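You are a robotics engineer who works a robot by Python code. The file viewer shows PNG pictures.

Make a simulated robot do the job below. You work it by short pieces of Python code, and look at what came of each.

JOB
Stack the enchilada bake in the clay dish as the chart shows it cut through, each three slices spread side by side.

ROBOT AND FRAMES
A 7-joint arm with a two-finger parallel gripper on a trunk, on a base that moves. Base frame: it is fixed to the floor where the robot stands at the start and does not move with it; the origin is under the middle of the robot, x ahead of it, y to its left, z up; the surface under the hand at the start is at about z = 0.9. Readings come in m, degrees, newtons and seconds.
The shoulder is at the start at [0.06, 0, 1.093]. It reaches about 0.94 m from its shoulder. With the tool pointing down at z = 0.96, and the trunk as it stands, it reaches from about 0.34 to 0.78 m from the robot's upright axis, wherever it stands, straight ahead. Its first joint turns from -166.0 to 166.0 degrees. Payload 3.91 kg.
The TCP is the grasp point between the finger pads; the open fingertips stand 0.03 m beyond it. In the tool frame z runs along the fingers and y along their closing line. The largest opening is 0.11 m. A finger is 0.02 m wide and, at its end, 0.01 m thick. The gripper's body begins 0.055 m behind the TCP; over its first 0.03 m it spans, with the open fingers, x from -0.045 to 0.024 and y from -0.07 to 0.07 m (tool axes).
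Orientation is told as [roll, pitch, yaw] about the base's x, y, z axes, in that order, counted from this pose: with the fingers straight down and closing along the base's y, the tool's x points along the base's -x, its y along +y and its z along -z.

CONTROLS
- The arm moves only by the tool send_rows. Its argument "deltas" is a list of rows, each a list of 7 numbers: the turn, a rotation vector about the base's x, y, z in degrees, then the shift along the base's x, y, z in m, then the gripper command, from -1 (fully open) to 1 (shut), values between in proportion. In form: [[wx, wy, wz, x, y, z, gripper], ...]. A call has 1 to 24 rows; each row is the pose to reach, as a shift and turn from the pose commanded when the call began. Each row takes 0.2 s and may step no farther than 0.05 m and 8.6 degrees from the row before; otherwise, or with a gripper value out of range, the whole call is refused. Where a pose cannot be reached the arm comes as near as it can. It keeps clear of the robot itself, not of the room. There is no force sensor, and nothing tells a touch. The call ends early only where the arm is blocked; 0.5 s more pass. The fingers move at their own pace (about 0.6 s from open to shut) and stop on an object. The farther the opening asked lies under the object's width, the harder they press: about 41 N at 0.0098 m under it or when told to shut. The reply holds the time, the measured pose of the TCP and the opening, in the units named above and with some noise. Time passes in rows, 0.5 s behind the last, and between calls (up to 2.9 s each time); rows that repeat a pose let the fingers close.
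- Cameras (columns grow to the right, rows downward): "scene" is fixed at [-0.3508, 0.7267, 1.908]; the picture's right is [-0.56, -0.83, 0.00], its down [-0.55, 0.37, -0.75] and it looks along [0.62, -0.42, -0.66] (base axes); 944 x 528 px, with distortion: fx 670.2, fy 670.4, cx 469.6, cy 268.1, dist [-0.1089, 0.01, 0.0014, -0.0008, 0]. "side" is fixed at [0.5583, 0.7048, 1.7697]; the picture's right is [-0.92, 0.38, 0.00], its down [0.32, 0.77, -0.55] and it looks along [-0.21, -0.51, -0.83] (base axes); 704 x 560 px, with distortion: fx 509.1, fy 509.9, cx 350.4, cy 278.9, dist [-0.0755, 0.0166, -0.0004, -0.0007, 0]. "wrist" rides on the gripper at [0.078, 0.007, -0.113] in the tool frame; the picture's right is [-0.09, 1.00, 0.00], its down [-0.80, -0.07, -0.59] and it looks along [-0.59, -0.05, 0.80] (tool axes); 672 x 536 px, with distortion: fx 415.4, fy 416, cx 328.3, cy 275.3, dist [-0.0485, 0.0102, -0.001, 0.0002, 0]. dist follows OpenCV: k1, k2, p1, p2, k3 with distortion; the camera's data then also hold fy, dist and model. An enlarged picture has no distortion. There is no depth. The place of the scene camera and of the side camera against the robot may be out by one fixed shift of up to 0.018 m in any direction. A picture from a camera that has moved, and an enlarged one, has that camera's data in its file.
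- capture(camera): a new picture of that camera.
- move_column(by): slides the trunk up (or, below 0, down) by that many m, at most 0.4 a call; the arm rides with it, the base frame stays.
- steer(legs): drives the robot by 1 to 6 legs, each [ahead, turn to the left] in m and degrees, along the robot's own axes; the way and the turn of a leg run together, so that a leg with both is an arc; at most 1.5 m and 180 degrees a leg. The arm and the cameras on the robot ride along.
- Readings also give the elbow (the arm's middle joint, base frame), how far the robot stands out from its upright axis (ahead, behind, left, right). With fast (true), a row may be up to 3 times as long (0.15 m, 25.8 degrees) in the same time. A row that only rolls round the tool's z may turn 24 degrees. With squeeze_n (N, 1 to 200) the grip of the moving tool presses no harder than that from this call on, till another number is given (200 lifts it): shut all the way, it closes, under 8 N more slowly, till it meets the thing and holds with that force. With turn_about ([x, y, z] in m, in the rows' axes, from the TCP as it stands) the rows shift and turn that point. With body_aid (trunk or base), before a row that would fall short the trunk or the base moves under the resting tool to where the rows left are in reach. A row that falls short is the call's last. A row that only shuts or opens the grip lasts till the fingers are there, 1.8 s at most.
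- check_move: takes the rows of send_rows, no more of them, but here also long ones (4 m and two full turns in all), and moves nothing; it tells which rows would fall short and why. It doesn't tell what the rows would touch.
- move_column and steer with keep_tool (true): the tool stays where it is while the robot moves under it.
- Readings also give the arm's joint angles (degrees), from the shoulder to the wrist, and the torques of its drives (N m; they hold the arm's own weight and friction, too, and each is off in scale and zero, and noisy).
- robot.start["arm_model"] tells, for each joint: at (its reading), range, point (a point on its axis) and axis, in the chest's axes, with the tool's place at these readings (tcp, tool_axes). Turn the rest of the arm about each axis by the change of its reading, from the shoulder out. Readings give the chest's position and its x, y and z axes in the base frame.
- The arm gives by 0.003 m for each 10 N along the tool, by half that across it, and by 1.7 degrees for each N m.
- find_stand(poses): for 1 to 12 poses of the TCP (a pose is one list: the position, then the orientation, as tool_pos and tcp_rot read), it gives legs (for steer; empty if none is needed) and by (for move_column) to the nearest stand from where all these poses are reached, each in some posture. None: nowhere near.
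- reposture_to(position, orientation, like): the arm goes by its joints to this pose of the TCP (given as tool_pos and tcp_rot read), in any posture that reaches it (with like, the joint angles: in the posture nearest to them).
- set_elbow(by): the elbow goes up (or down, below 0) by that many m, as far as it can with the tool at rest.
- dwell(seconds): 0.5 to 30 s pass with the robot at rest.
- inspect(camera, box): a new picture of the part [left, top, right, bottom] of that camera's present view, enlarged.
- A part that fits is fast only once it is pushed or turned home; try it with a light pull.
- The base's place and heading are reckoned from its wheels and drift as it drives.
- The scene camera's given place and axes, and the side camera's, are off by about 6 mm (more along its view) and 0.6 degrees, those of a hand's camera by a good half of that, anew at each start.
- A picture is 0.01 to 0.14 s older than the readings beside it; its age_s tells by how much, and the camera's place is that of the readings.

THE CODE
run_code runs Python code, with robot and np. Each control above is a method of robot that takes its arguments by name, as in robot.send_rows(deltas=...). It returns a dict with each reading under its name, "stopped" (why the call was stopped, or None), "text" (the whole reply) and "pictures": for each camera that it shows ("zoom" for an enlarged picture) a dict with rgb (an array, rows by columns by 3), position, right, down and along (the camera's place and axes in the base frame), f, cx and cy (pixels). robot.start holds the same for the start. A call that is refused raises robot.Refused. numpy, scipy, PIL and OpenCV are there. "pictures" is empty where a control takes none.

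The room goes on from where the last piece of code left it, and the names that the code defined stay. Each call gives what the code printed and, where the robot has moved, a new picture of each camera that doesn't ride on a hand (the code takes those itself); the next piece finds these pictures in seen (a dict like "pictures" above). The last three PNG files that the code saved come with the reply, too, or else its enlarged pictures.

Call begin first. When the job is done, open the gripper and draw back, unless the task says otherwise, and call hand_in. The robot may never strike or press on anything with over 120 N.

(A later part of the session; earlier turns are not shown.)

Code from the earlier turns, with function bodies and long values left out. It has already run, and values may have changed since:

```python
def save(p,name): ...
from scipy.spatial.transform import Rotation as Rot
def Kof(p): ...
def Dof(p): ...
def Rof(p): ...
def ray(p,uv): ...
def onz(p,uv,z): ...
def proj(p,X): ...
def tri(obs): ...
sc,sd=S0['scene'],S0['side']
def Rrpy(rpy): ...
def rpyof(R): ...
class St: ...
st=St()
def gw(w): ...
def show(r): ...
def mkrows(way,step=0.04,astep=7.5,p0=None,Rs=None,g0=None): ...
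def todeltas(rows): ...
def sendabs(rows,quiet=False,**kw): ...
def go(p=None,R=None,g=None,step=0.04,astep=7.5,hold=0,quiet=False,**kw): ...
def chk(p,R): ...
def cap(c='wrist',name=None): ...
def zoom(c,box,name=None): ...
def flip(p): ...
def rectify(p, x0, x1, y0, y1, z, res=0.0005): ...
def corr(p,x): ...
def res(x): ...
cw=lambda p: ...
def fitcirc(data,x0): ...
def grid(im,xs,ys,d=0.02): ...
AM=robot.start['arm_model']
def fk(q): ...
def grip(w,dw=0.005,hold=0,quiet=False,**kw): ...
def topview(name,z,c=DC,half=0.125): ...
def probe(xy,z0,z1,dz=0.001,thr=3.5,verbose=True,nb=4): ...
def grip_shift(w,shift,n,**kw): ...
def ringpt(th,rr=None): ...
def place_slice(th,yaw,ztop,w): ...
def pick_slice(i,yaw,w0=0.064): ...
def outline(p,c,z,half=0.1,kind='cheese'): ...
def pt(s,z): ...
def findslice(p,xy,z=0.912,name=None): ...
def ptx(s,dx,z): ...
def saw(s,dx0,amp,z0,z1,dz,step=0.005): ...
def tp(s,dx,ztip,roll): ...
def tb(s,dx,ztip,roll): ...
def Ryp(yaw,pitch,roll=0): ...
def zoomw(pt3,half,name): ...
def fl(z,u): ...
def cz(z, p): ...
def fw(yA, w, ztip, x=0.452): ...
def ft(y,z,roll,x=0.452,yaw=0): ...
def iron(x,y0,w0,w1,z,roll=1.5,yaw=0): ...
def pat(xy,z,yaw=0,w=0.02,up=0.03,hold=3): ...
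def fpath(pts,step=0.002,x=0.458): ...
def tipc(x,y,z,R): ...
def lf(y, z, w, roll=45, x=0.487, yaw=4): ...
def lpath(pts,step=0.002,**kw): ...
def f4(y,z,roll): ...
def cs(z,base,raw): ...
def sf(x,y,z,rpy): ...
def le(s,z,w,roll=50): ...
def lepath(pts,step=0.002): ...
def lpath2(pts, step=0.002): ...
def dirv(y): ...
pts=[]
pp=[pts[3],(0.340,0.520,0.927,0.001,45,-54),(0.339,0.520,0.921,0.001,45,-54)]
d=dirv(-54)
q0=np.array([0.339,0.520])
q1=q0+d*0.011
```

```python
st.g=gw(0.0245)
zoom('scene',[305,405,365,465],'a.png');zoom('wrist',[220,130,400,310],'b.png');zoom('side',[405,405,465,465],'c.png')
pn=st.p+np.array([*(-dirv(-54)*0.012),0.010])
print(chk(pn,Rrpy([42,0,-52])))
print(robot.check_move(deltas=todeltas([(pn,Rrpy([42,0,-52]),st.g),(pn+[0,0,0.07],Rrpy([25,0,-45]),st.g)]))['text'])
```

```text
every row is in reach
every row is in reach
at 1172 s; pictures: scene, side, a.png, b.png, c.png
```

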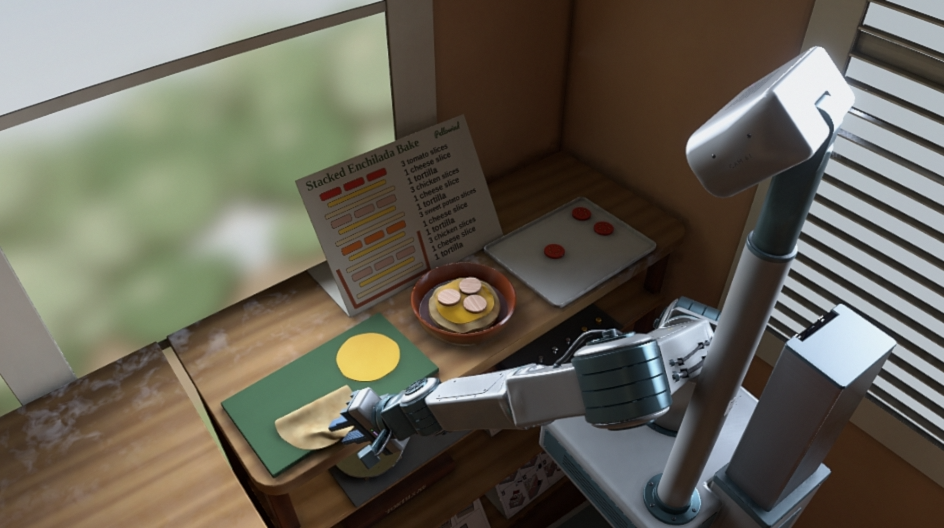

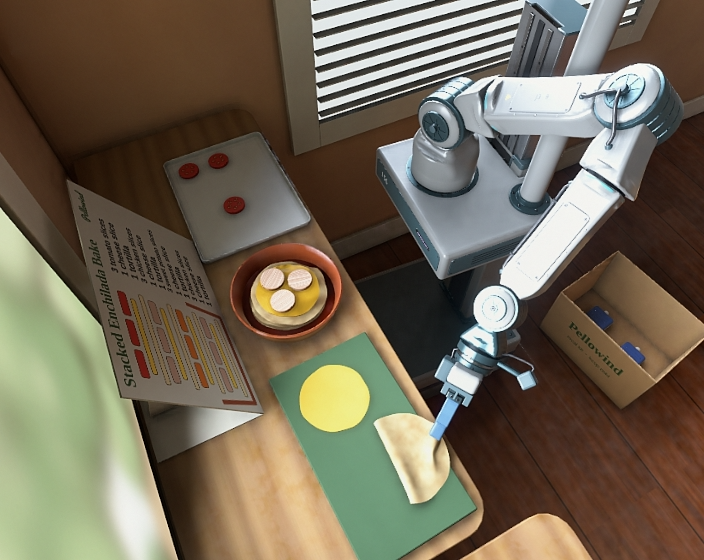

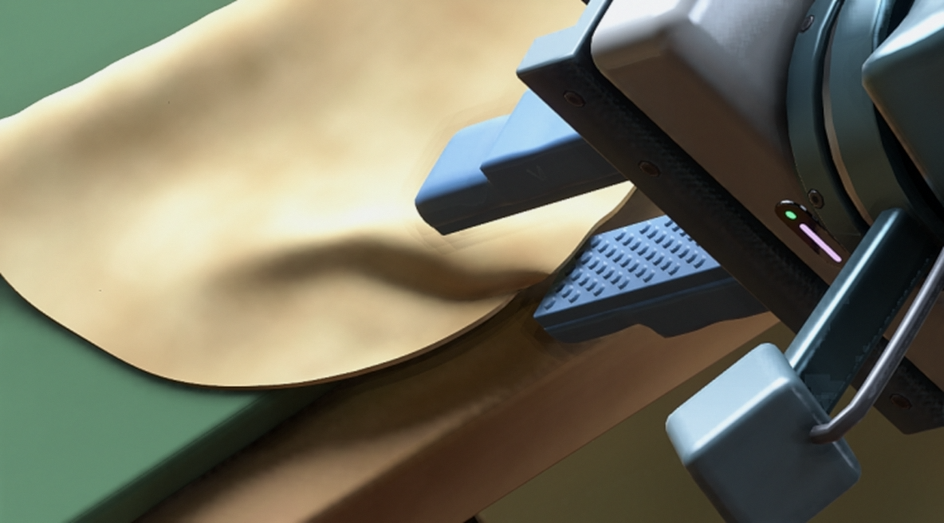

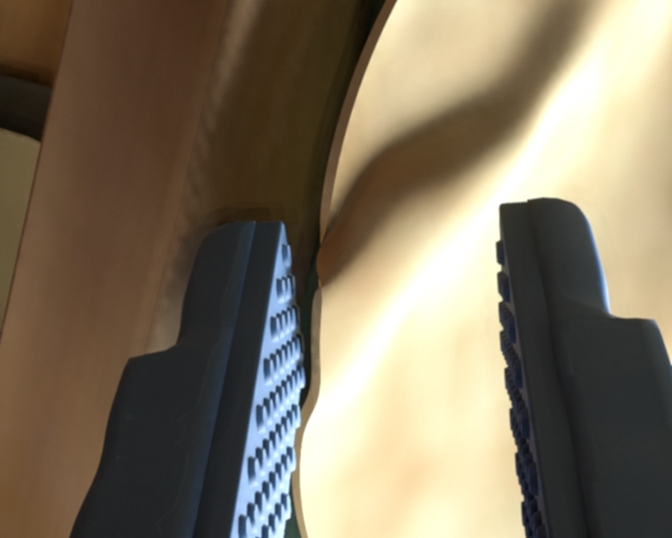

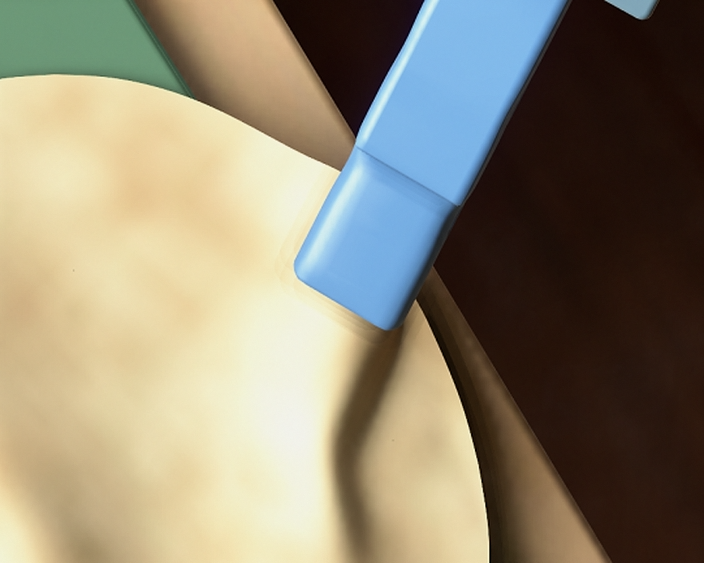

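```python
go(pn+np.array([*(-dirv(-54)*0.004),-0.006]),[45,0,-53],step=0.004,astep=2)
go(pn+[-0.005,-0.005,0.08],[25,0,-45],step=0.015,astep=4)
for j in robot.start['arm_model'].get('joints',[]) if isinstance(robot.start['arm_model'],dict) else robot.start['arm_model']: print(j)
```

```text
t 1173.3 pos [0.3115, 0.5012, 0.9458] rot [45.0, -0.1, -52.9] w 0.0245 q [-113.8, 49.7, -53.8, 119.2, 145.9, 11.5, -6.9] stop None
t 1175.0 pos [0.3105, 0.4982, 1.0322] rot [24.8, 0.0, -44.9] w 0.0245 q [-58.2, 25.0, 10.4, 107.9, 150.0, -27.4, -44.0] stop None
at 1175 s; pictures: scene, side
```

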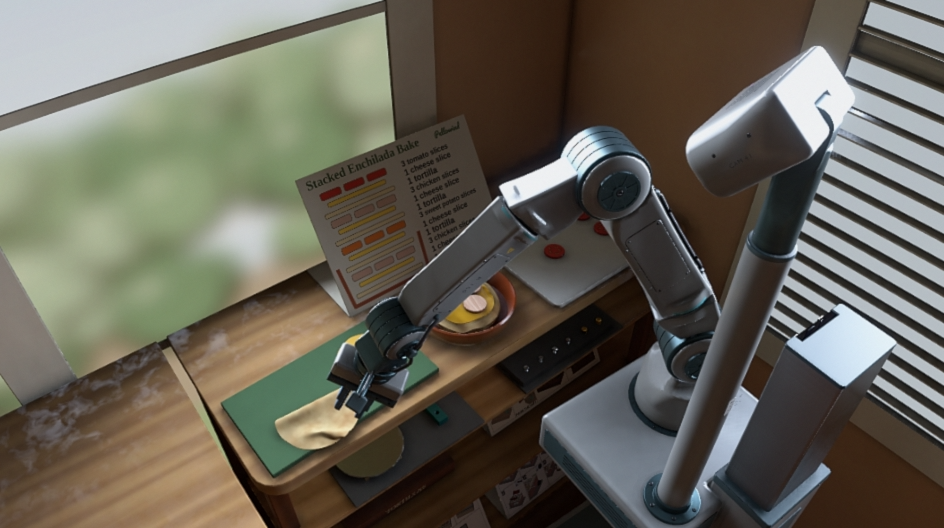

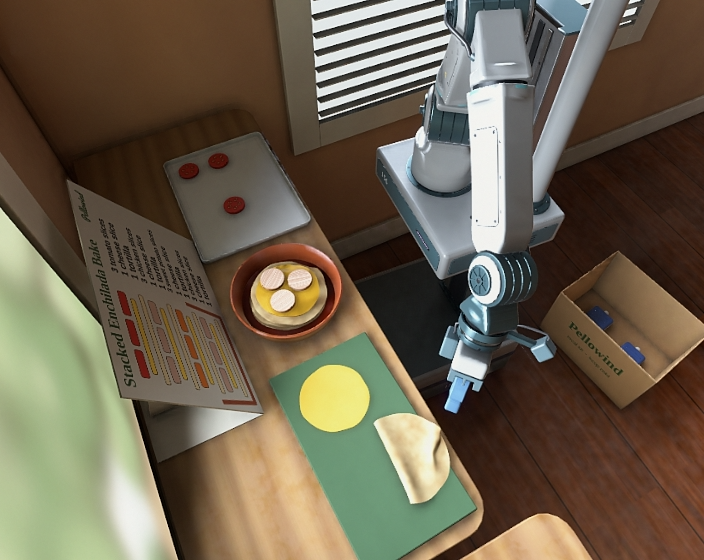

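```python
from scipy.optimize import least_squares
print(AM['range'],AM['tool_axes'])
def fk2(q):
    Rm=np.eye(3);t=np.zeros(3)
    for i in range(7):
        a=Rm@np.array(AM['axis'][i]);p=Rm@np.array(AM['point'][i])+t
        Ri=Rot.from_rotvec(a/np.linalg.norm(a)*np.radians(q[i]-AM['at'][i])).as_matrix()
        Rm=Ri@Rm;t=Ri@(t-p)+p
    return Rm@np.array(AM['tcp'])+t+np.array(st.last['chest position']),Rm@np.array(AM['tool_axes']).T
pf,Rf=fk2(st.last['joint angles']);print(pf,st.p,np.abs(Rf-st.R).max())
def ik(p,Rt,q0,q3):
    def f(q):
        pf,Rf=fk2(q);return np.r_[(pf-p)*1000,np.degrees(Rot.from_matrix(Rf@Rt.T).as_rotvec()),(q[2]-q3)*0.1]
    s=least_squares(f,np.array(q0,float));return np.round(s.x,0),round(s.cost,2)
for yaw,roll in [(-57,56),(123,-56)]:
    P_,R_,_=lf(0.525,0.912,0.028,roll=roll,x=0.345,yaw=yaw)
    for q3 in (0,-15,15):
        for q0 in ([-75,35,q3,120,-90,30,150],[-75,35,q3,120,80,-30,0],[-75,35,q3,120,-90,30,0]):
            print(yaw,q3,ik(P_,R_,q0,q3))
```

```text
[[-164.0, 164.0], [-84.0, 118.0], [-147.0, 147.0], [2.0, 147.0], [-164.0, 164.0], [-115.0, 115.0], [-172.0, 172.0]] [[-1.0, 0.0, -0.0001], [0.0, 1.0, 0.0], [0.0001, 0.0, -1.0]]
[0.3103 0.4974 1.0319] [0.3121 0.4981 1.0316] 0.0055108651693057675
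-57 0 (array([ -73.,   40.,   -0.,  118., -125.,   41.,  248.]), np.float64(0.0))
-57 0 (array([-73.,  40.,  -0., 117.,  55., -41.,  68.]), np.float64(0.0))
-57 0 (array([ -73.,   40.,    0.,  118., -125.,   41., -112.]), np.float64(0.0))
-57 -15 (array([ -86.,   41.,  -15.,  118., -127.,   34.,  256.]), np.float64(0.0))
-57 -15 (array([-86.,  41., -15., 117.,  53., -34.,  76.]), np.float64(0.0))
-57 -15 (array([ -86.,   41.,  -15.,  118., -127.,   34., -104.]), np.float64(0.0))
-57 15 (array([ -61.,   41.,   15.,  118., -124.,   48.,  241.]), np.float64(0.0))
-57 15 (array([-61.,  41.,  15., 117.,  56., -48.,  61.]), np.float64(0.0))
-57 15 (array([ -61.,   41.,   15.,  118., -124.,   48., -119.]), np.float64(0.0))
123 0 (array([ -73.,   40.,   -0.,  118., -125.,   41.,   68.]), np.float64(0.0))
123 0 (array([ -73.,   40.,    0.,  117.,   55.,  -41., -112.]), np.float64(0.0))
123 0 (array([ -73.,   40.,   -0.,  118., -125.,   41.,   68.]), np.float64(0.0))
123 -15 (array([ -86.,   41.,  -15.,  118., -127.,   34.,   76.]), np.float64(0.0))
123 -15 (array([ -86.,   41.,  -15.,  117.,   53.,  -34., -104.]), np.float64(0.0))
123 -15 (array([ -86.,   41.,  -15.,  118., -127.,   34.,   76.]), np.float64(0.0))
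123 15 (array([ -61.,   41.,   15.,  118., -124.,   48.,   61.]), np.float64(0.0))
123 15 (array([ -61.,   41.,   15.,  117.,   56.,  -48., -119.]), np.float64(0.0))
123 15 (array([ -61.,   41.,   15.,  118., -124.,   48.,   61.]), np.float64(0.0))
at 1175 s; pictures: none, as the robot has not moved
```

```python
go([0.34,0.45,1.16],step=0.03)
Pq=np.array([0.33,0.48,1.15]);Rq=Rrpy([-30,0,123])
like,_=ik(Pq,Rq,[-70,20,0,100,-50,40,0],0);print(like)
r=robot.reposture_to(position=Pq.tolist(),orientation=[-30,0,123],like=like.tolist());print(r['text'])
st.p=Pq.copy();st.R=Rq.copy();st.last=r
```

```text
t 1176.4 pos [0.3382, 0.4511, 1.162] rot [24.7, 0.2, -45.0] w 0.0245 q [-37.8, 12.9, 26.9, 103.4, 160.5, -42.7, -60.4] stop None
[-67.  15.   0. 102. -26.  40. -40.]
time_s: 1181.2
tool_pos: [0.3306, 0.4787, 1.1505]
tcp_rot: [-29.9, -0.2, 123.2]
grip_width: 0.0245
joint angles: [-68.8, 14.8, -2.8, 102.7, -24.3, 39.3, -41.0]
joint torques: [-0.54, -13.61, -0.43, -8.17, -0.34, -0.31, 0.06]
elbow: [0.1083, 0.1272, 1.4543]
trunk travel left (down, up): [-0.543, 0.067]
robot x, y, heading: [-0.0012, 0.001, 0.1]
stands out: [0.364, 0.25, 0.511, 0.258]
chest position: [0.0004, -0.0008, 1.0971]
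chest axes: [[1.0, 0.0, 0.0001], [0.0, 1.0, -0.0002], [-0.0001, 0.0002, 1.0]]
at 1181 s; pictures: scene, side
```

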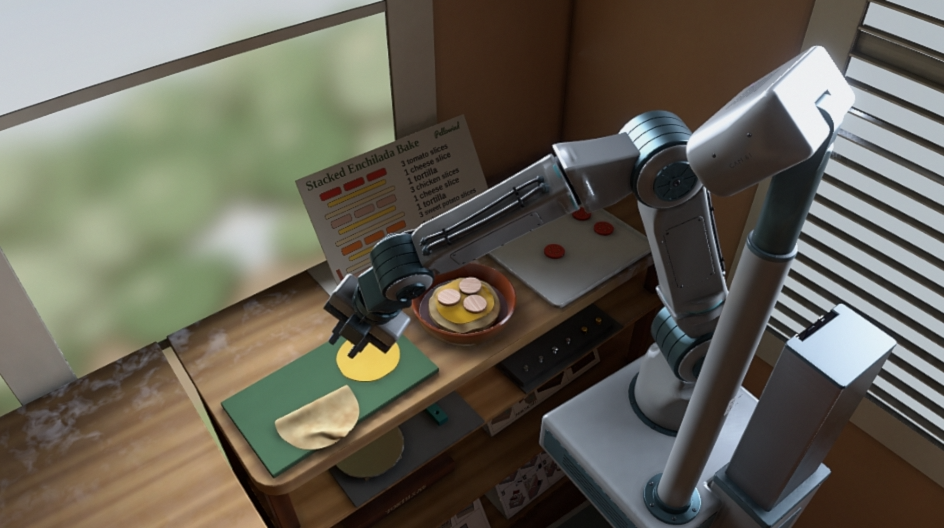

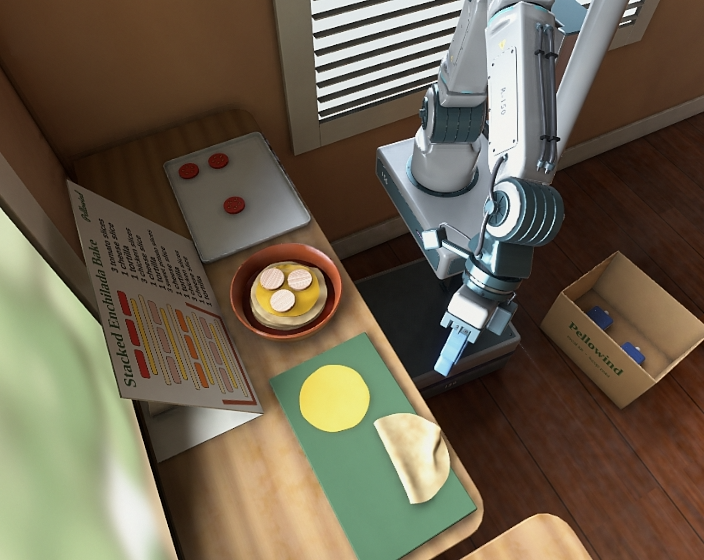

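```python
d=dirv(-57);q0=np.array([0.339,0.5195])
qa=q0-d*0.022
print(chk(*lf(qa[1],0.912,0.03,roll=-56,x=qa[0],yaw=123)[:2]))
sendabs(mkrows([lf(qa[1],1.0,0.03,roll=-45,x=qa[0],yaw=123)],step=0.025,astep=4),quiet=True)
sendabs(mkrows([lf(qa[1],0.93,0.03,roll=-56,x=qa[0],yaw=123)],step=0.012,astep=2),quiet=True)
qb=q0-d*0.008
lpath2([(*qa,0.93,0.03,-56,123),(*qa,0.9125,0.03,-56,123),(*qb,0.9115,0.03,-56,123)],step=0.004)
print(st.last['joint torques'])
zoom('scene',[305,405,365,465],'a.png');cap('wrist','b.png');zoom('side',[405,405,465,465],'c.png')
```

```text
every row is in reach
t 1186.7 pos [0.3184, 0.5047, 0.9407] rot [-55.9, 0.0, 123.1] w 0.0299 q [-93.3, 41.7, -22.9, 120.0, -129.2, 31.0, 82.9] stop None
[-0.61, -16.82, -3.08, -4.13, -0.08, 1.18, 0.0]
at 1187 s; pictures: scene, side, a.png, b.png, c.png
```

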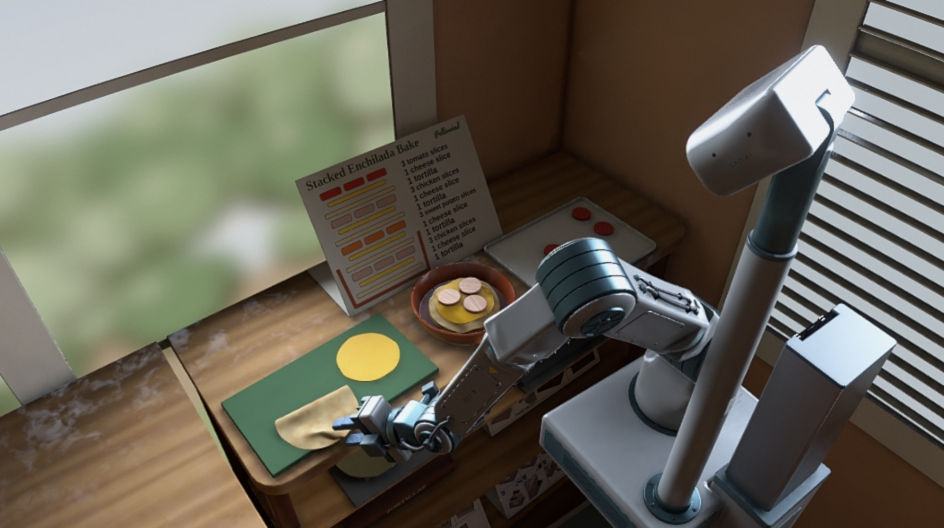

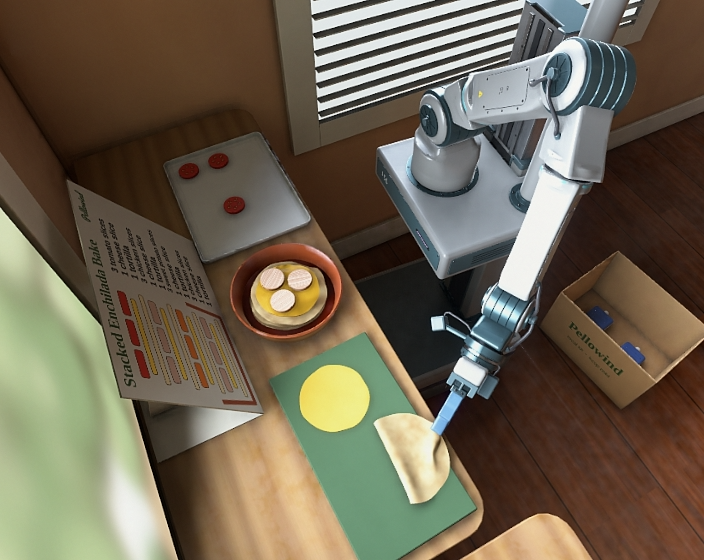

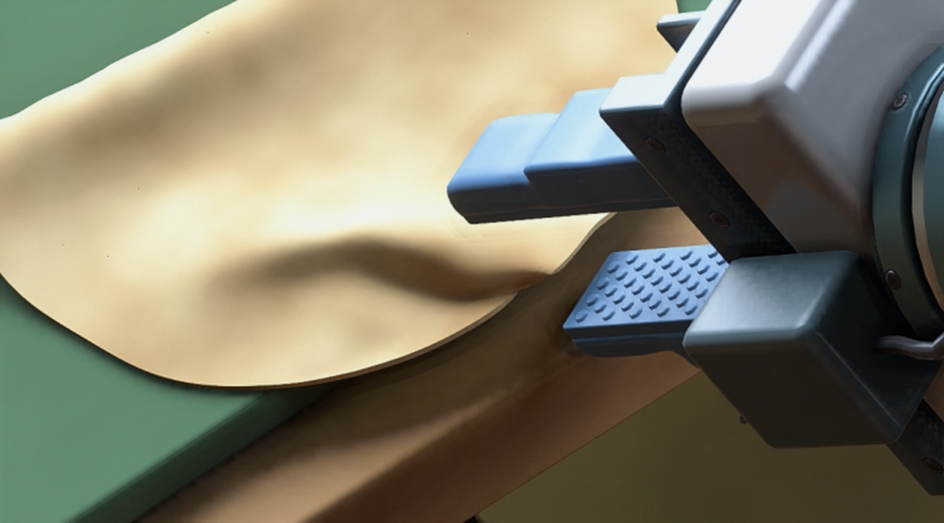

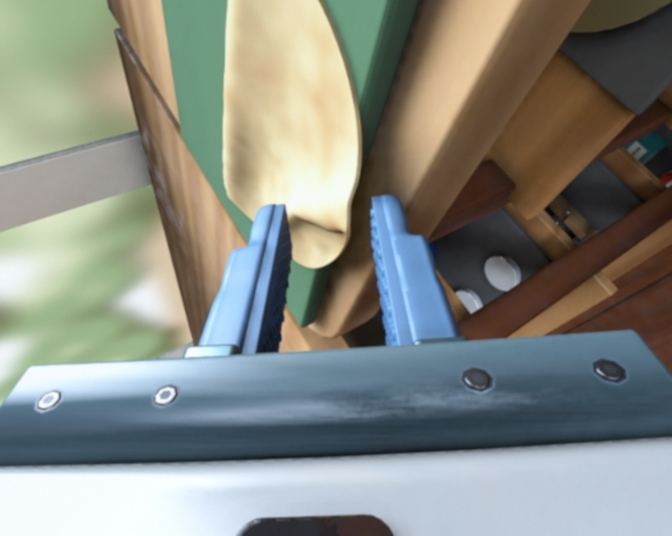

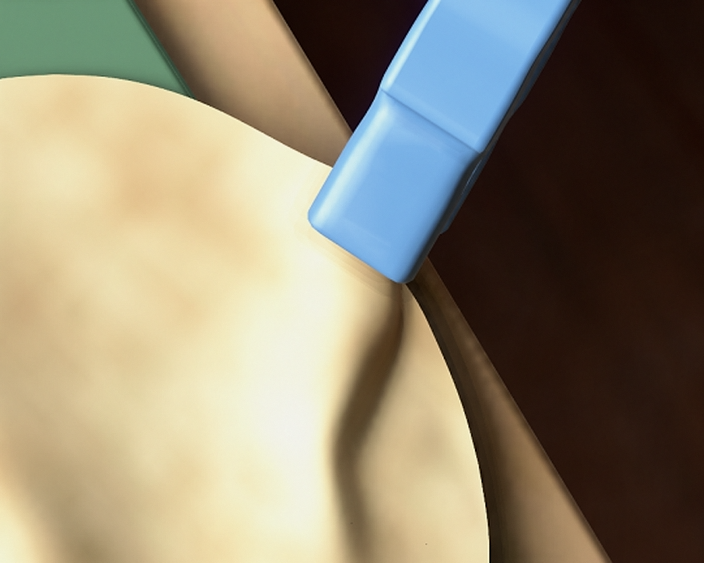

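```python
q1=q0+d*0.008;q2=q0+d*0.013
lpath2([(*qb,0.9115,0.03,-56,123),(*(q0-d*0.003),0.9105,0.03,-57,123),(*q1,0.9105,0.03,-58,123)],step=0.002)
print(st.last['joint torques'])
zoom('scene',[305,405,365,465],'a.png')
lpath2([(*q1,0.9105,0.03,-58,123),(*q2,0.9145,0.028,-59,123)],step=0.002)
print(st.last['joint torques'])
zoom('scene',[305,405,365,465],'b.png');zoom('wrist',[240,130,420,310],'c.png')
```

```text
t 1188.8 pos [0.331, 0.5142, 0.9384] rot [-57.8, -0.2, 123.0] w 0.0299 q [-91.5, 43.3, -22.1, 118.1, -131.0, 32.7, 84.1] stop None
[-0.17, -16.82, -2.79, -4.31, -0.17, 1.22, 0.05]
t 1189.8 pos [0.334, 0.5161, 0.9414] rot [-58.8, -0.2, 123.0] w 0.028 q [-91.5, 43.3, -22.2, 117.9, -131.1, 33.5, 84.0] stop None
[-0.04, -17.5, -3.3, -4.8, -0.09, 1.29, 0.03]
at 1190 s; pictures: scene, side, a.png, b.png, c.png
```

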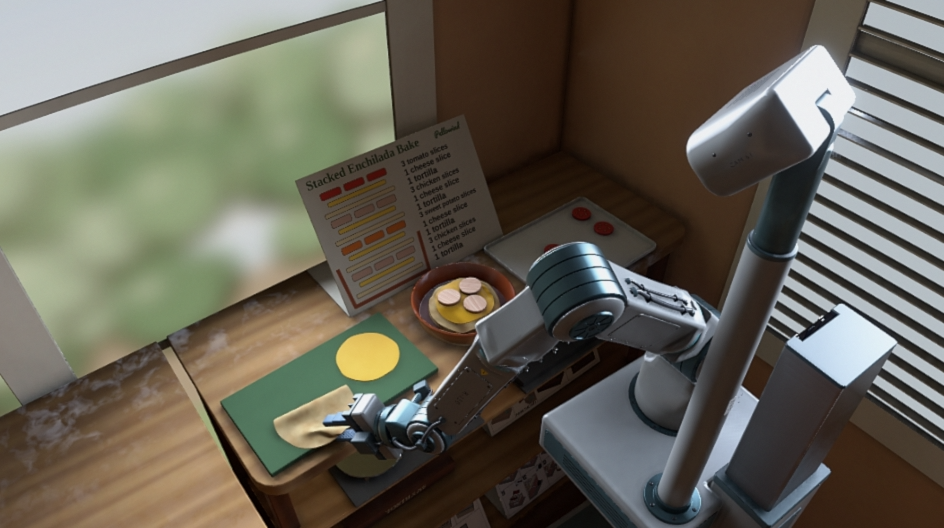

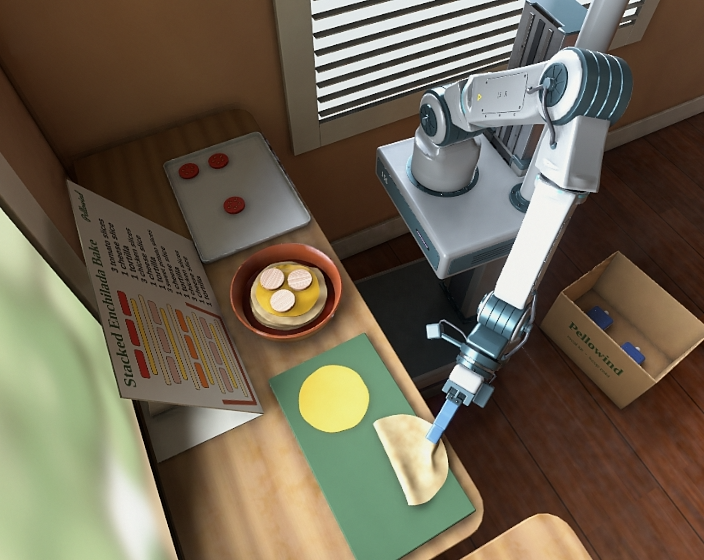

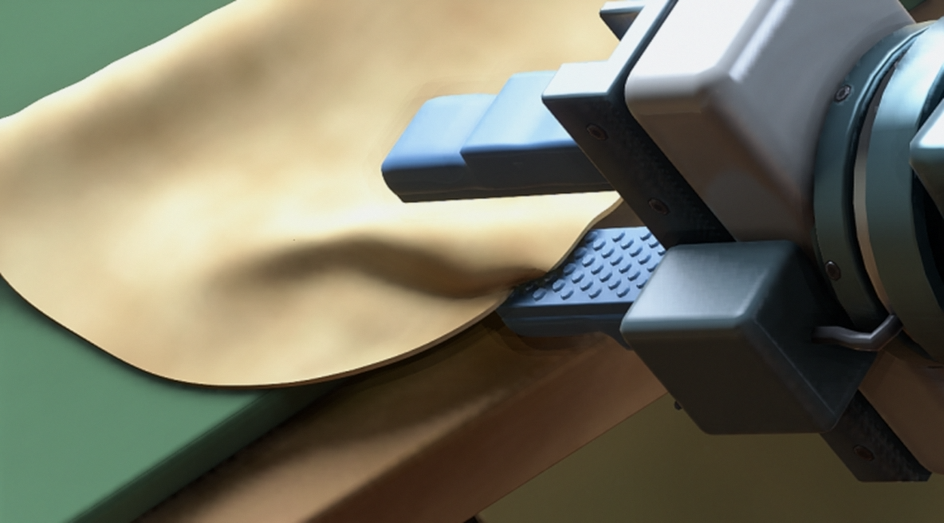

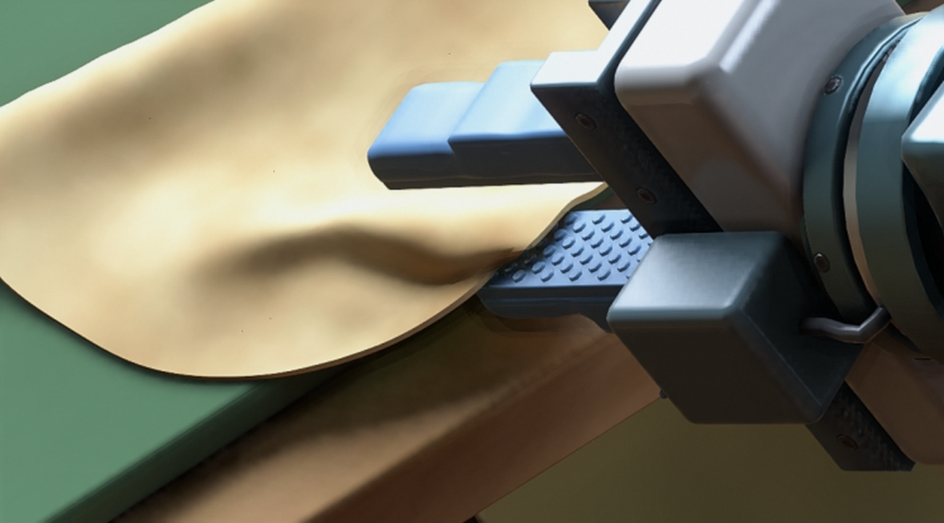

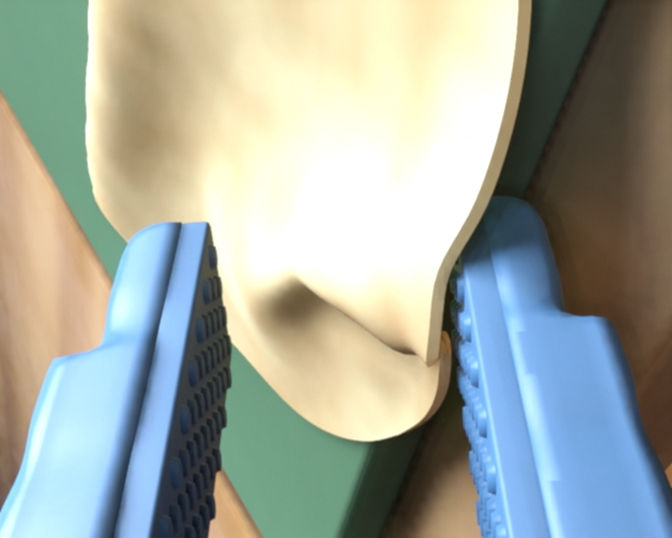

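```python
q3_=q2+d*0.002
lpath2([(*q2,0.9145,0.028,-59,123),(*q2,0.917,0.012,-59,123),(*q3_,0.918,0.004,-59,123),(*q3_,0.918,0.0005,-59,123)],step=0.002)
go(hold=2)
lpath2([(*q3_,0.918,0.0005,-59,123),(*(q3_+d*0.006),0.94,0.0005,-45,123)],step=0.004)
zoom('scene',[295,395,365,465],'a.png');zoom('wrist',[240,130,420,310],'b.png');zoom('side',[395,405,465,475],'c.png')
```

```text
t 1191.5 pos [0.3304, 0.5125, 0.9346] rot [-58.8, -0.1, 123.0] w 0.0029 q [-91.2, 44.1, -21.4, 118.4, -131.6, 34.9, 85.2] stop None
t 1192.1 pos [0.3302, 0.5125, 0.9343] rot [-58.8, -0.1, 123.1] w 0.0029 q [-91.2, 44.1, -21.4, 118.4, -131.6, 34.9, 85.2] stop None
t 1193.8 pos [0.3382, 0.5192, 0.9618] rot [-45.2, -0.1, 123.0] w 0.0029 q [-97.6, 40.9, -34.8, 113.0, -114.9, 8.3, 66.8] stop None
at 1194 s; pictures: scene, side, a.png, b.png, c.png
```

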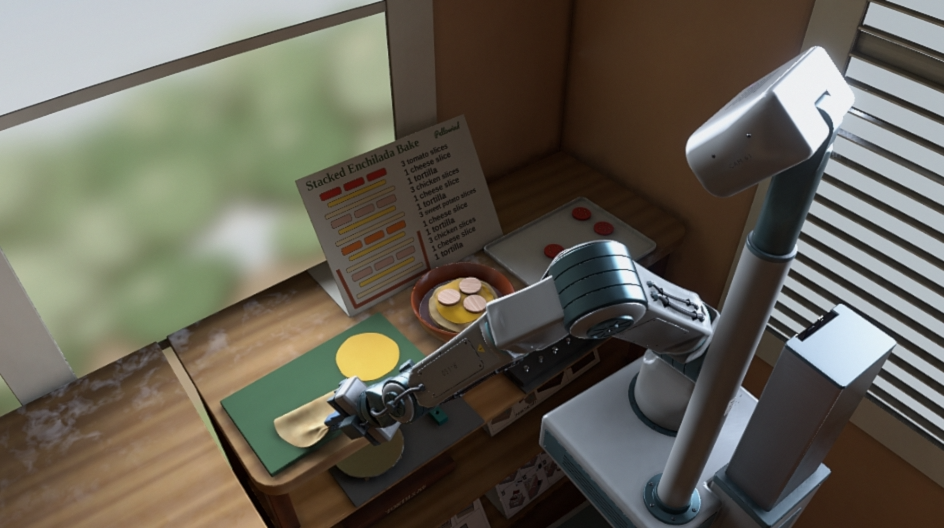

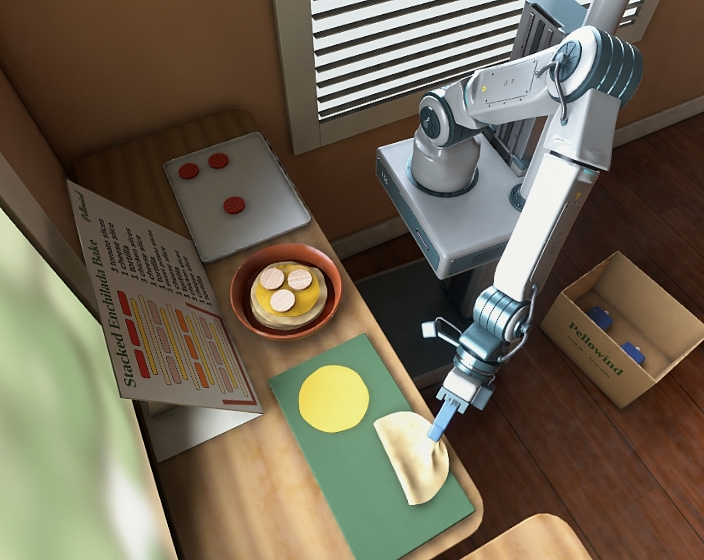

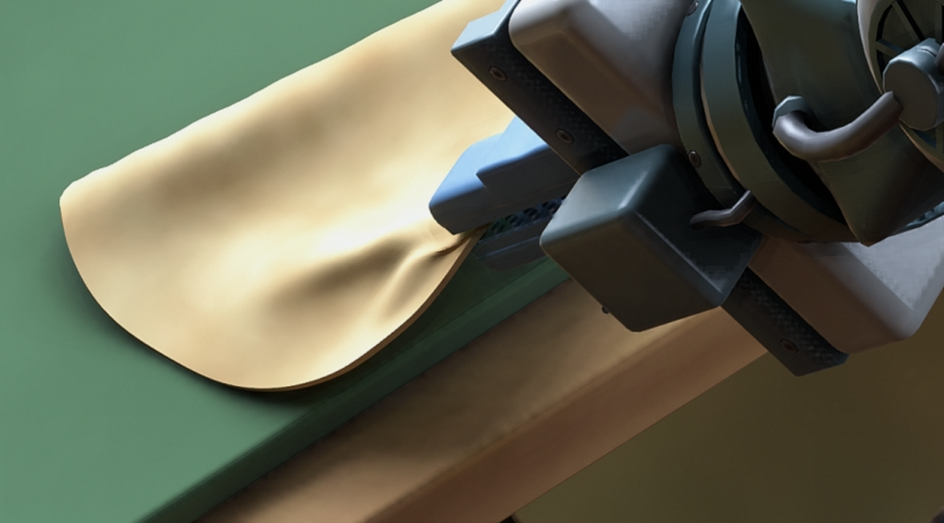

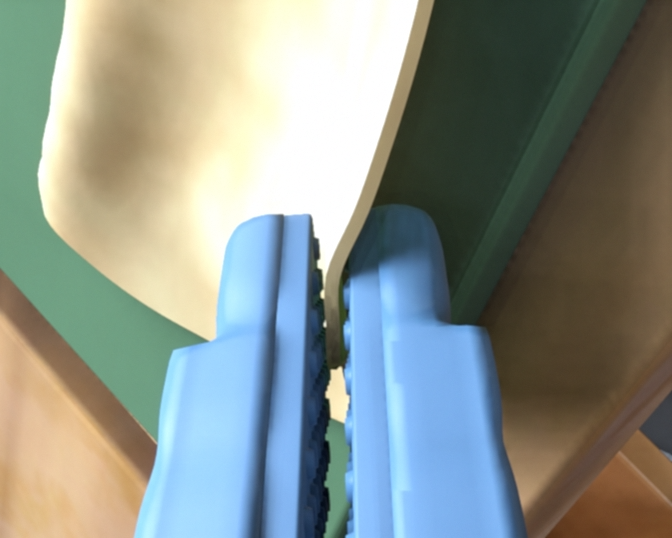

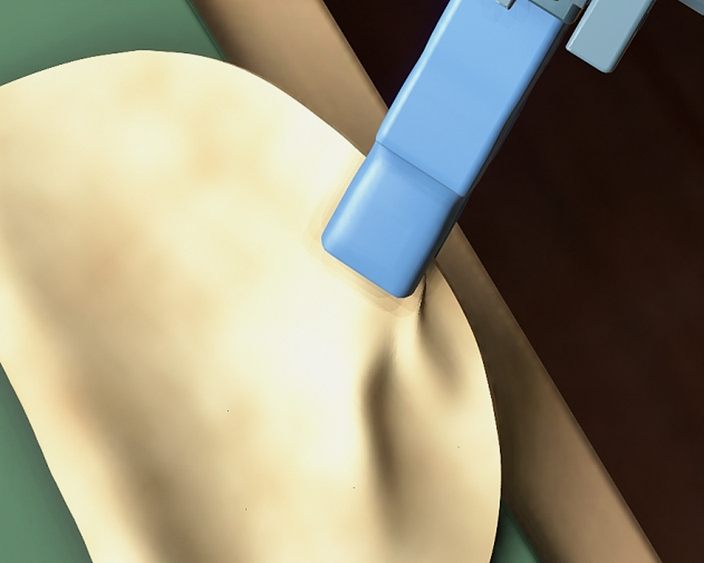

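```python
sendabs(mkrows([ft(0.540,0.97,-33,x=0.372,yaw=123),ft(0.55,1.0,-15,x=0.398,yaw=121),ft(0.552,1.03,0,x=0.415,yaw=118)],step=0.006,astep=3))
zoom('scene',[240,330,400,470],'a.png')
sendabs(mkrows([ft(0.55,1.07,0,x=0.42,yaw=115),ft(0.53,1.11,0,x=0.435,yaw=110)],step=0.008,astep=3))
zoom('scene',[210,280,400,450],'b.png');cap('wrist','c.png')
```

```text
t 1198.9 pos [0.4145, 0.5515, 1.0598] rot [-0.1, 0.2, 118.2] w 0.0027 q [-81.9, 60.1, -61.1, 57.4, -130.5, -85.2, 96.0] stop None
t 1202.4 pos [0.4356, 0.5306, 1.1393] rot [0.0, -0.1, 110.0] w 0.0027 q [-77.3, 56.6, -63.7, 49.4, -131.3, -94.3, 104.3] stop None
at 1203 s; pictures: scene, side, a.png, b.png, c.png
```

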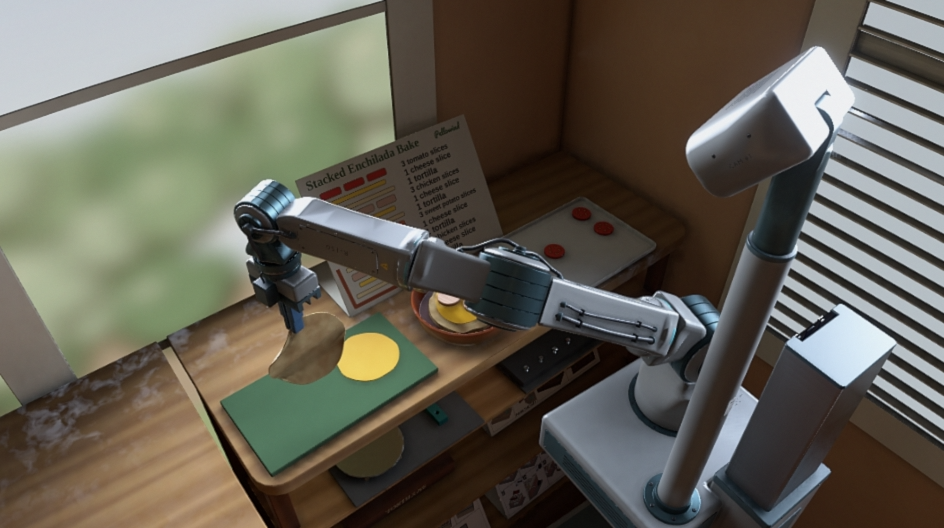

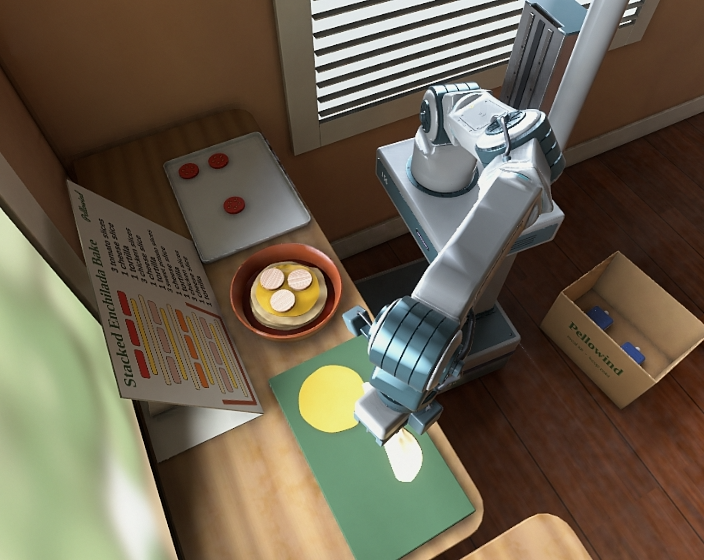

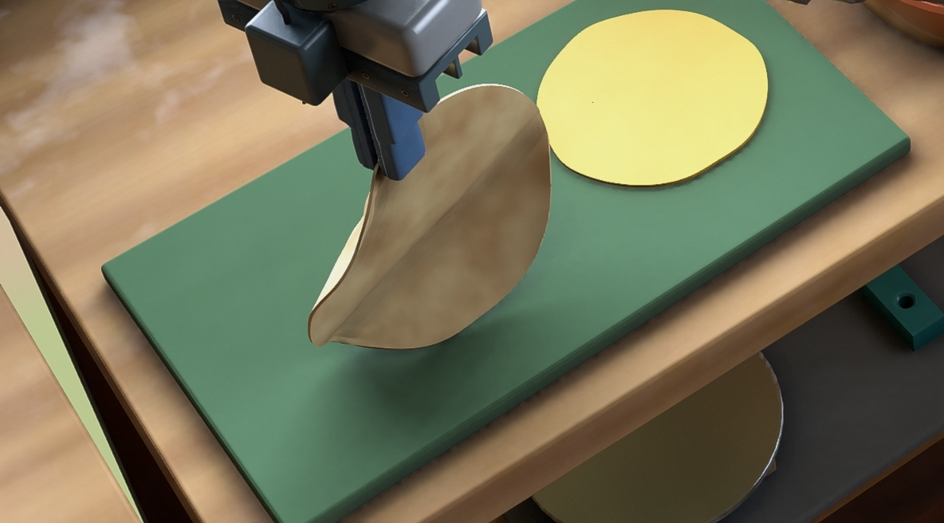

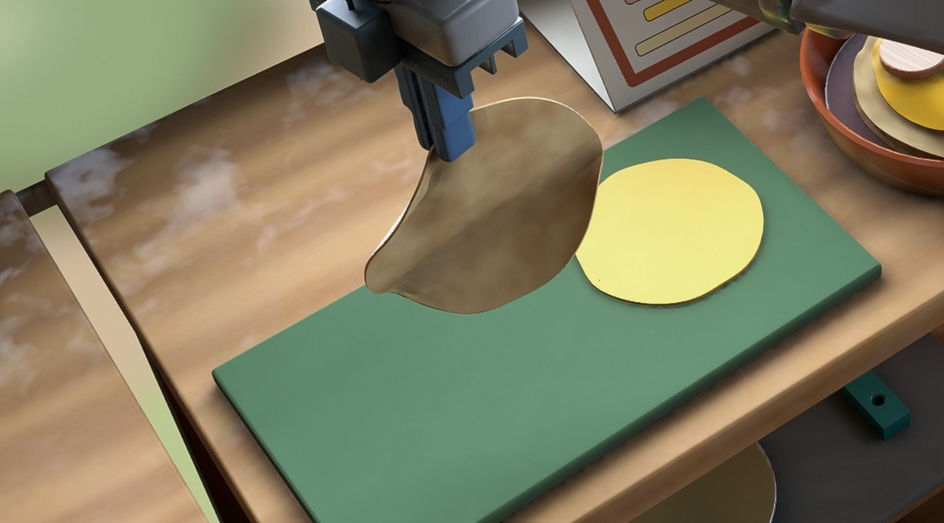

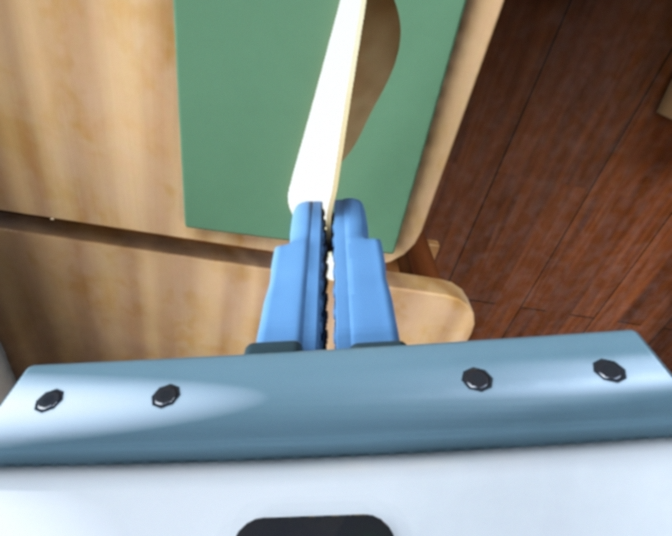

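```python
PC4=np.array([0.4885,0.168])
def dr(s,z,roll,yaw,dx=0):
    v_=dirv(yaw);xy=PC4+v_*s+np.array([v_[1],-v_[0]])*dx;return ft(xy[1],z,roll,x=xy[0],yaw=yaw)
for yaw in (0,15,30):
    way=[ft(0.40,1.135,0,x=0.45,yaw=80),ft(0.30,1.135,0,x=0.46,yaw=45),dr(0.06,1.135,0,yaw),dr(0.06,1.07,0,yaw),dr(0.035,1.055,8,yaw),dr(0.0,1.025,22,yaw),dr(-0.025,1.0,32,yaw),dr(-0.045,0.98,40,yaw),dr(-0.063,0.957,45,yaw)]
    print(yaw,robot.check_move(deltas=todeltas([(a,b,st.g) for a,b,_ in way]))['text'])
for yaw in (180,165):
    way=[ft(0.40,1.135,0,x=0.45,yaw=130),ft(0.30,1.135,0,x=0.46,yaw=150),dr(0.06,1.135,0,yaw),dr(0.06,1.07,0,yaw),dr(0.035,1.055,8,yaw),dr(0.0,1.025,22,yaw),dr(-0.025,1.0,32,yaw),dr(-0.045,0.98,40,yaw),dr(-0.063,0.957,45,yaw)]
    print(yaw,robot.check_move(deltas=todeltas([(a,b,st.g) for a,b,_ in way]))['text'])
print(st.last['elbow'])
```

```text
0 every row is in reach
15 every row is in reach
30 every row is in reach
180 every row is in reach
165 every row is in reach
[0.1649, 0.3105, 1.2922]
at 1204 s; pictures: scene, side
```

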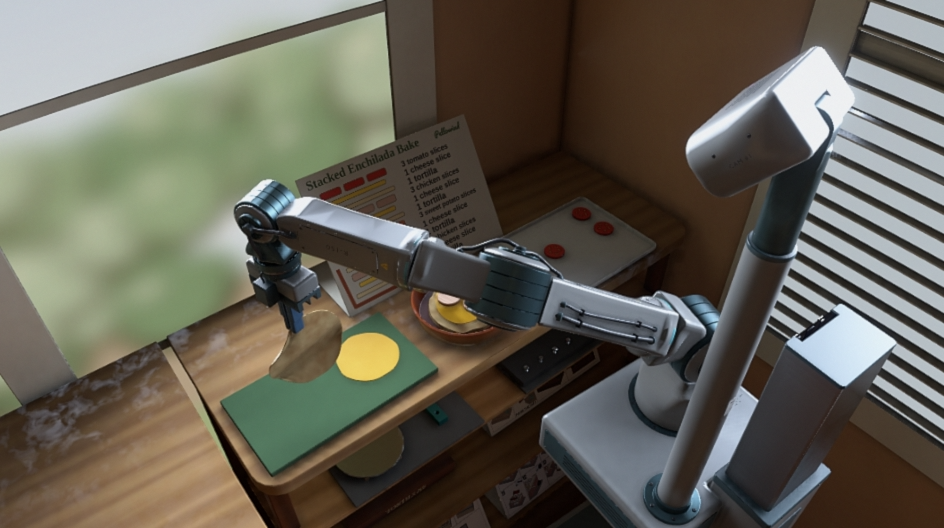

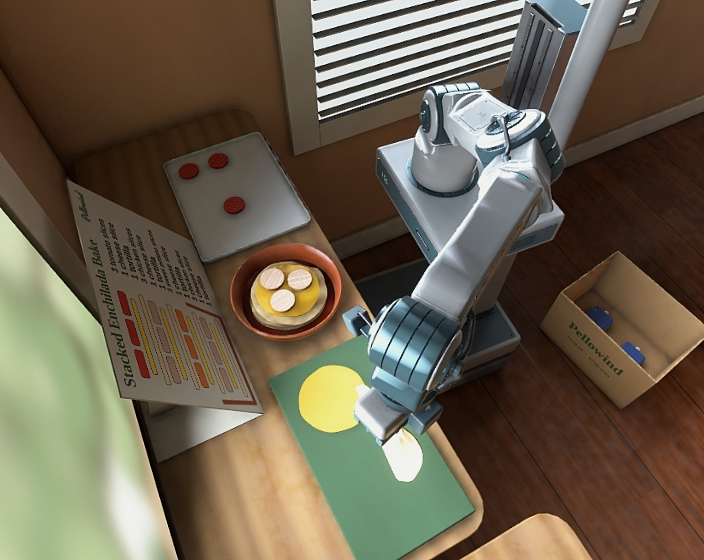

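```python
sendabs(mkrows([ft(0.44,1.125,0,x=0.45,yaw=85),ft(0.40,1.125,0,x=0.455,yaw=60)],step=0.015,astep=4))
za=zoom('scene',[270,240,420,390],'a.png');zs=zoom('side',[280,300,420,440],'b.png');pw=cap('wrist','c.png');print(st.last['elbow'])
```

```text
t 1207.6 pos [0.4556, 0.399, 1.1551] rot [0.0, 0.1, 59.9] w 0.0026 q [-85.5, 50.0, -78.4, 76.6, -131.5, -90.0, 133.2] stop None
[0.1198, 0.2898, 1.3352]
at 1209 s; pictures: scene, side, a.png, b.png, c.png
```

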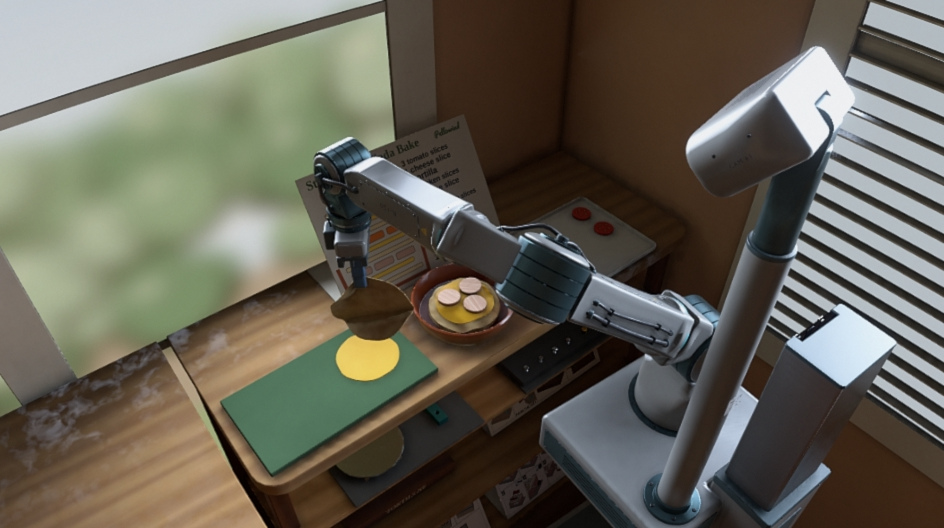

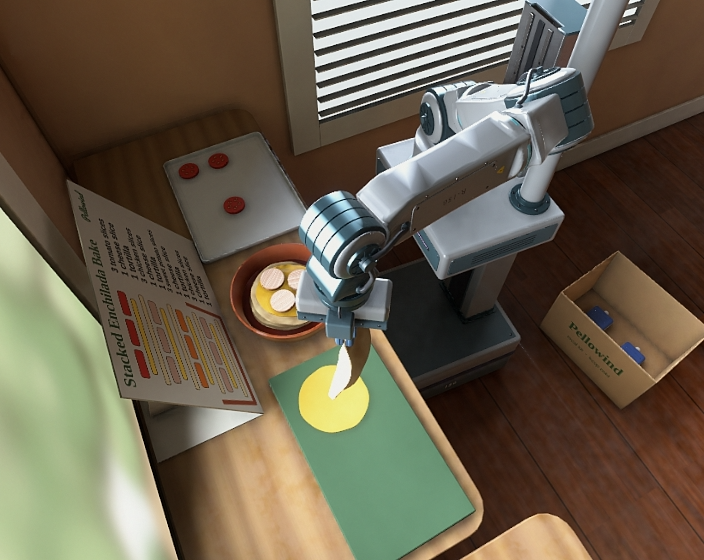

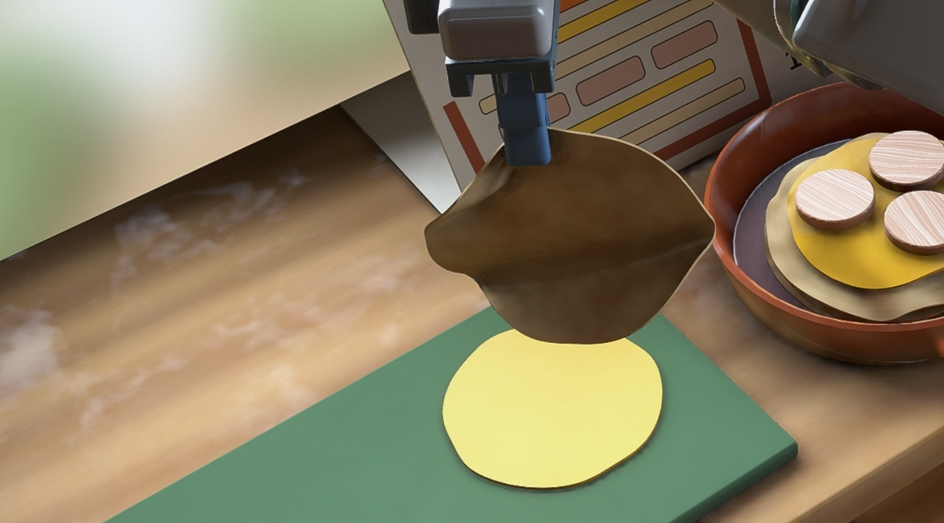

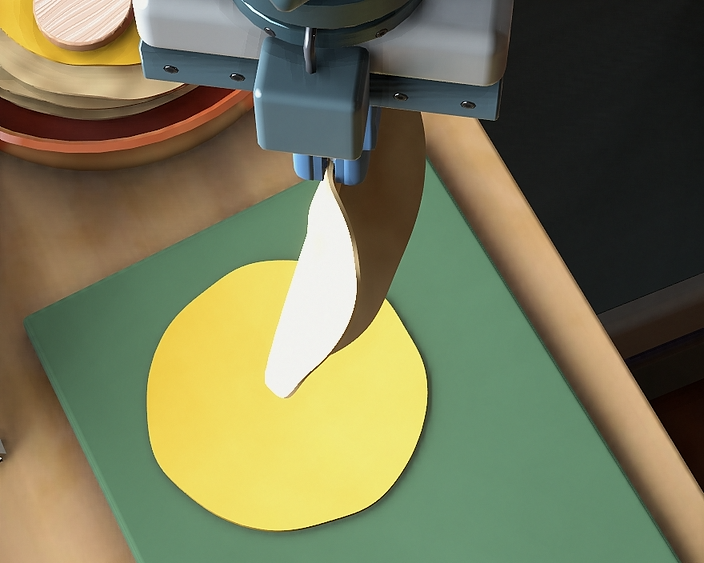

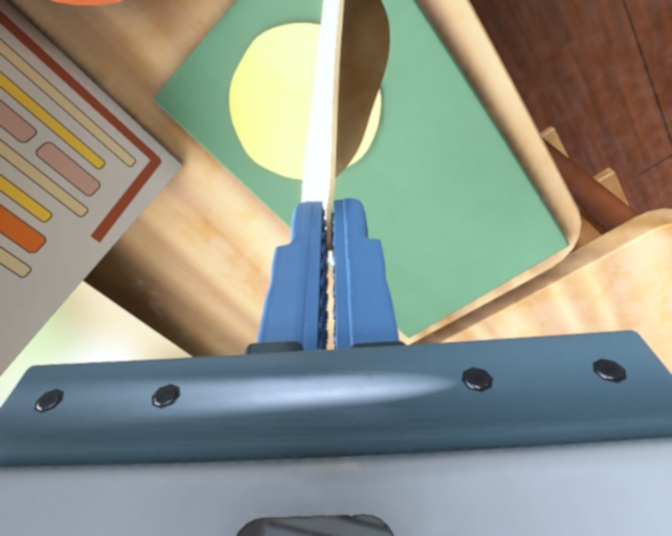

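```python
ZA=cs(za,sc,robot.start['pictures']['scene']);ZS=cs(zs,sd,robot.start['pictures']['side']);Wp=cw(pw)
tipP=st.p+0.03*st.R[:,2]
def onplane(p,uv,off=0):
    d_=ray(p,uv)[0];o_=np.array(p['position']);n_=st.R[:,1];t_=((tipP+n_*off-o_)@n_)/(d_@n_);return np.round(st.R.T@(o_+t_*d_-tipP),4)
print('tip',onplane(ZA,(529,165),0.011))
for nm,uv,offs in [('L',(426,235),(-0.02,-0.01,0)),('R',(715,228),(-0.01,0,0.01)),('B',(580,343),(0.01,0.02,0.03)),('T',(570,130),(0,))]:
    print(nm,[onplane(ZA,uv,o_) for o_ in offs])
X_,e_=tri([(ZA,(432,258)),(ZS,(285,397))]);print(np.round(st.R.T@(X_-tipP),4),e_)
X_,e_=tri([(ZA,(580,343)),(Wp,(389,40))]);print(np.round(st.R.T@(X_-tipP),4),e_)
X_,e_=tri([(ZA,(560,343)),(Wp,(385,70))]);print(np.round(st.R.T@(X_-tipP),4),e_)
```

```text
tip [-0.0076  0.011   0.0076]
L [array([-0.0714, -0.02  ,  0.0833]), array([-0.0693, -0.01  ,  0.0735]), array([-0.0671, -0.    ,  0.0637])]
R [array([ 0.0813, -0.01  ,  0.079 ]), array([ 0.0818, -0.    ,  0.0691]), array([0.0822, 0.01  , 0.0592])]
B [array([0.0053, 0.01  , 0.1409]), array([0.0066, 0.02  , 0.13  ]), array([0.008 , 0.03  , 0.1191])]
T [array([ 0.0135, -0.    , -0.0046])]
[-0.0615  0.0056  0.0717] [0.004015744253926748, 0.004015744253926745]
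[0.0267 0.0364 0.1148] [0.018094457291864836, 0.01809445729186485]
[0.0133 0.0336 0.1182] [0.015603484635288547, 0.015603484635288606]
at 1209 s; pictures: none, as the robot has not moved
```

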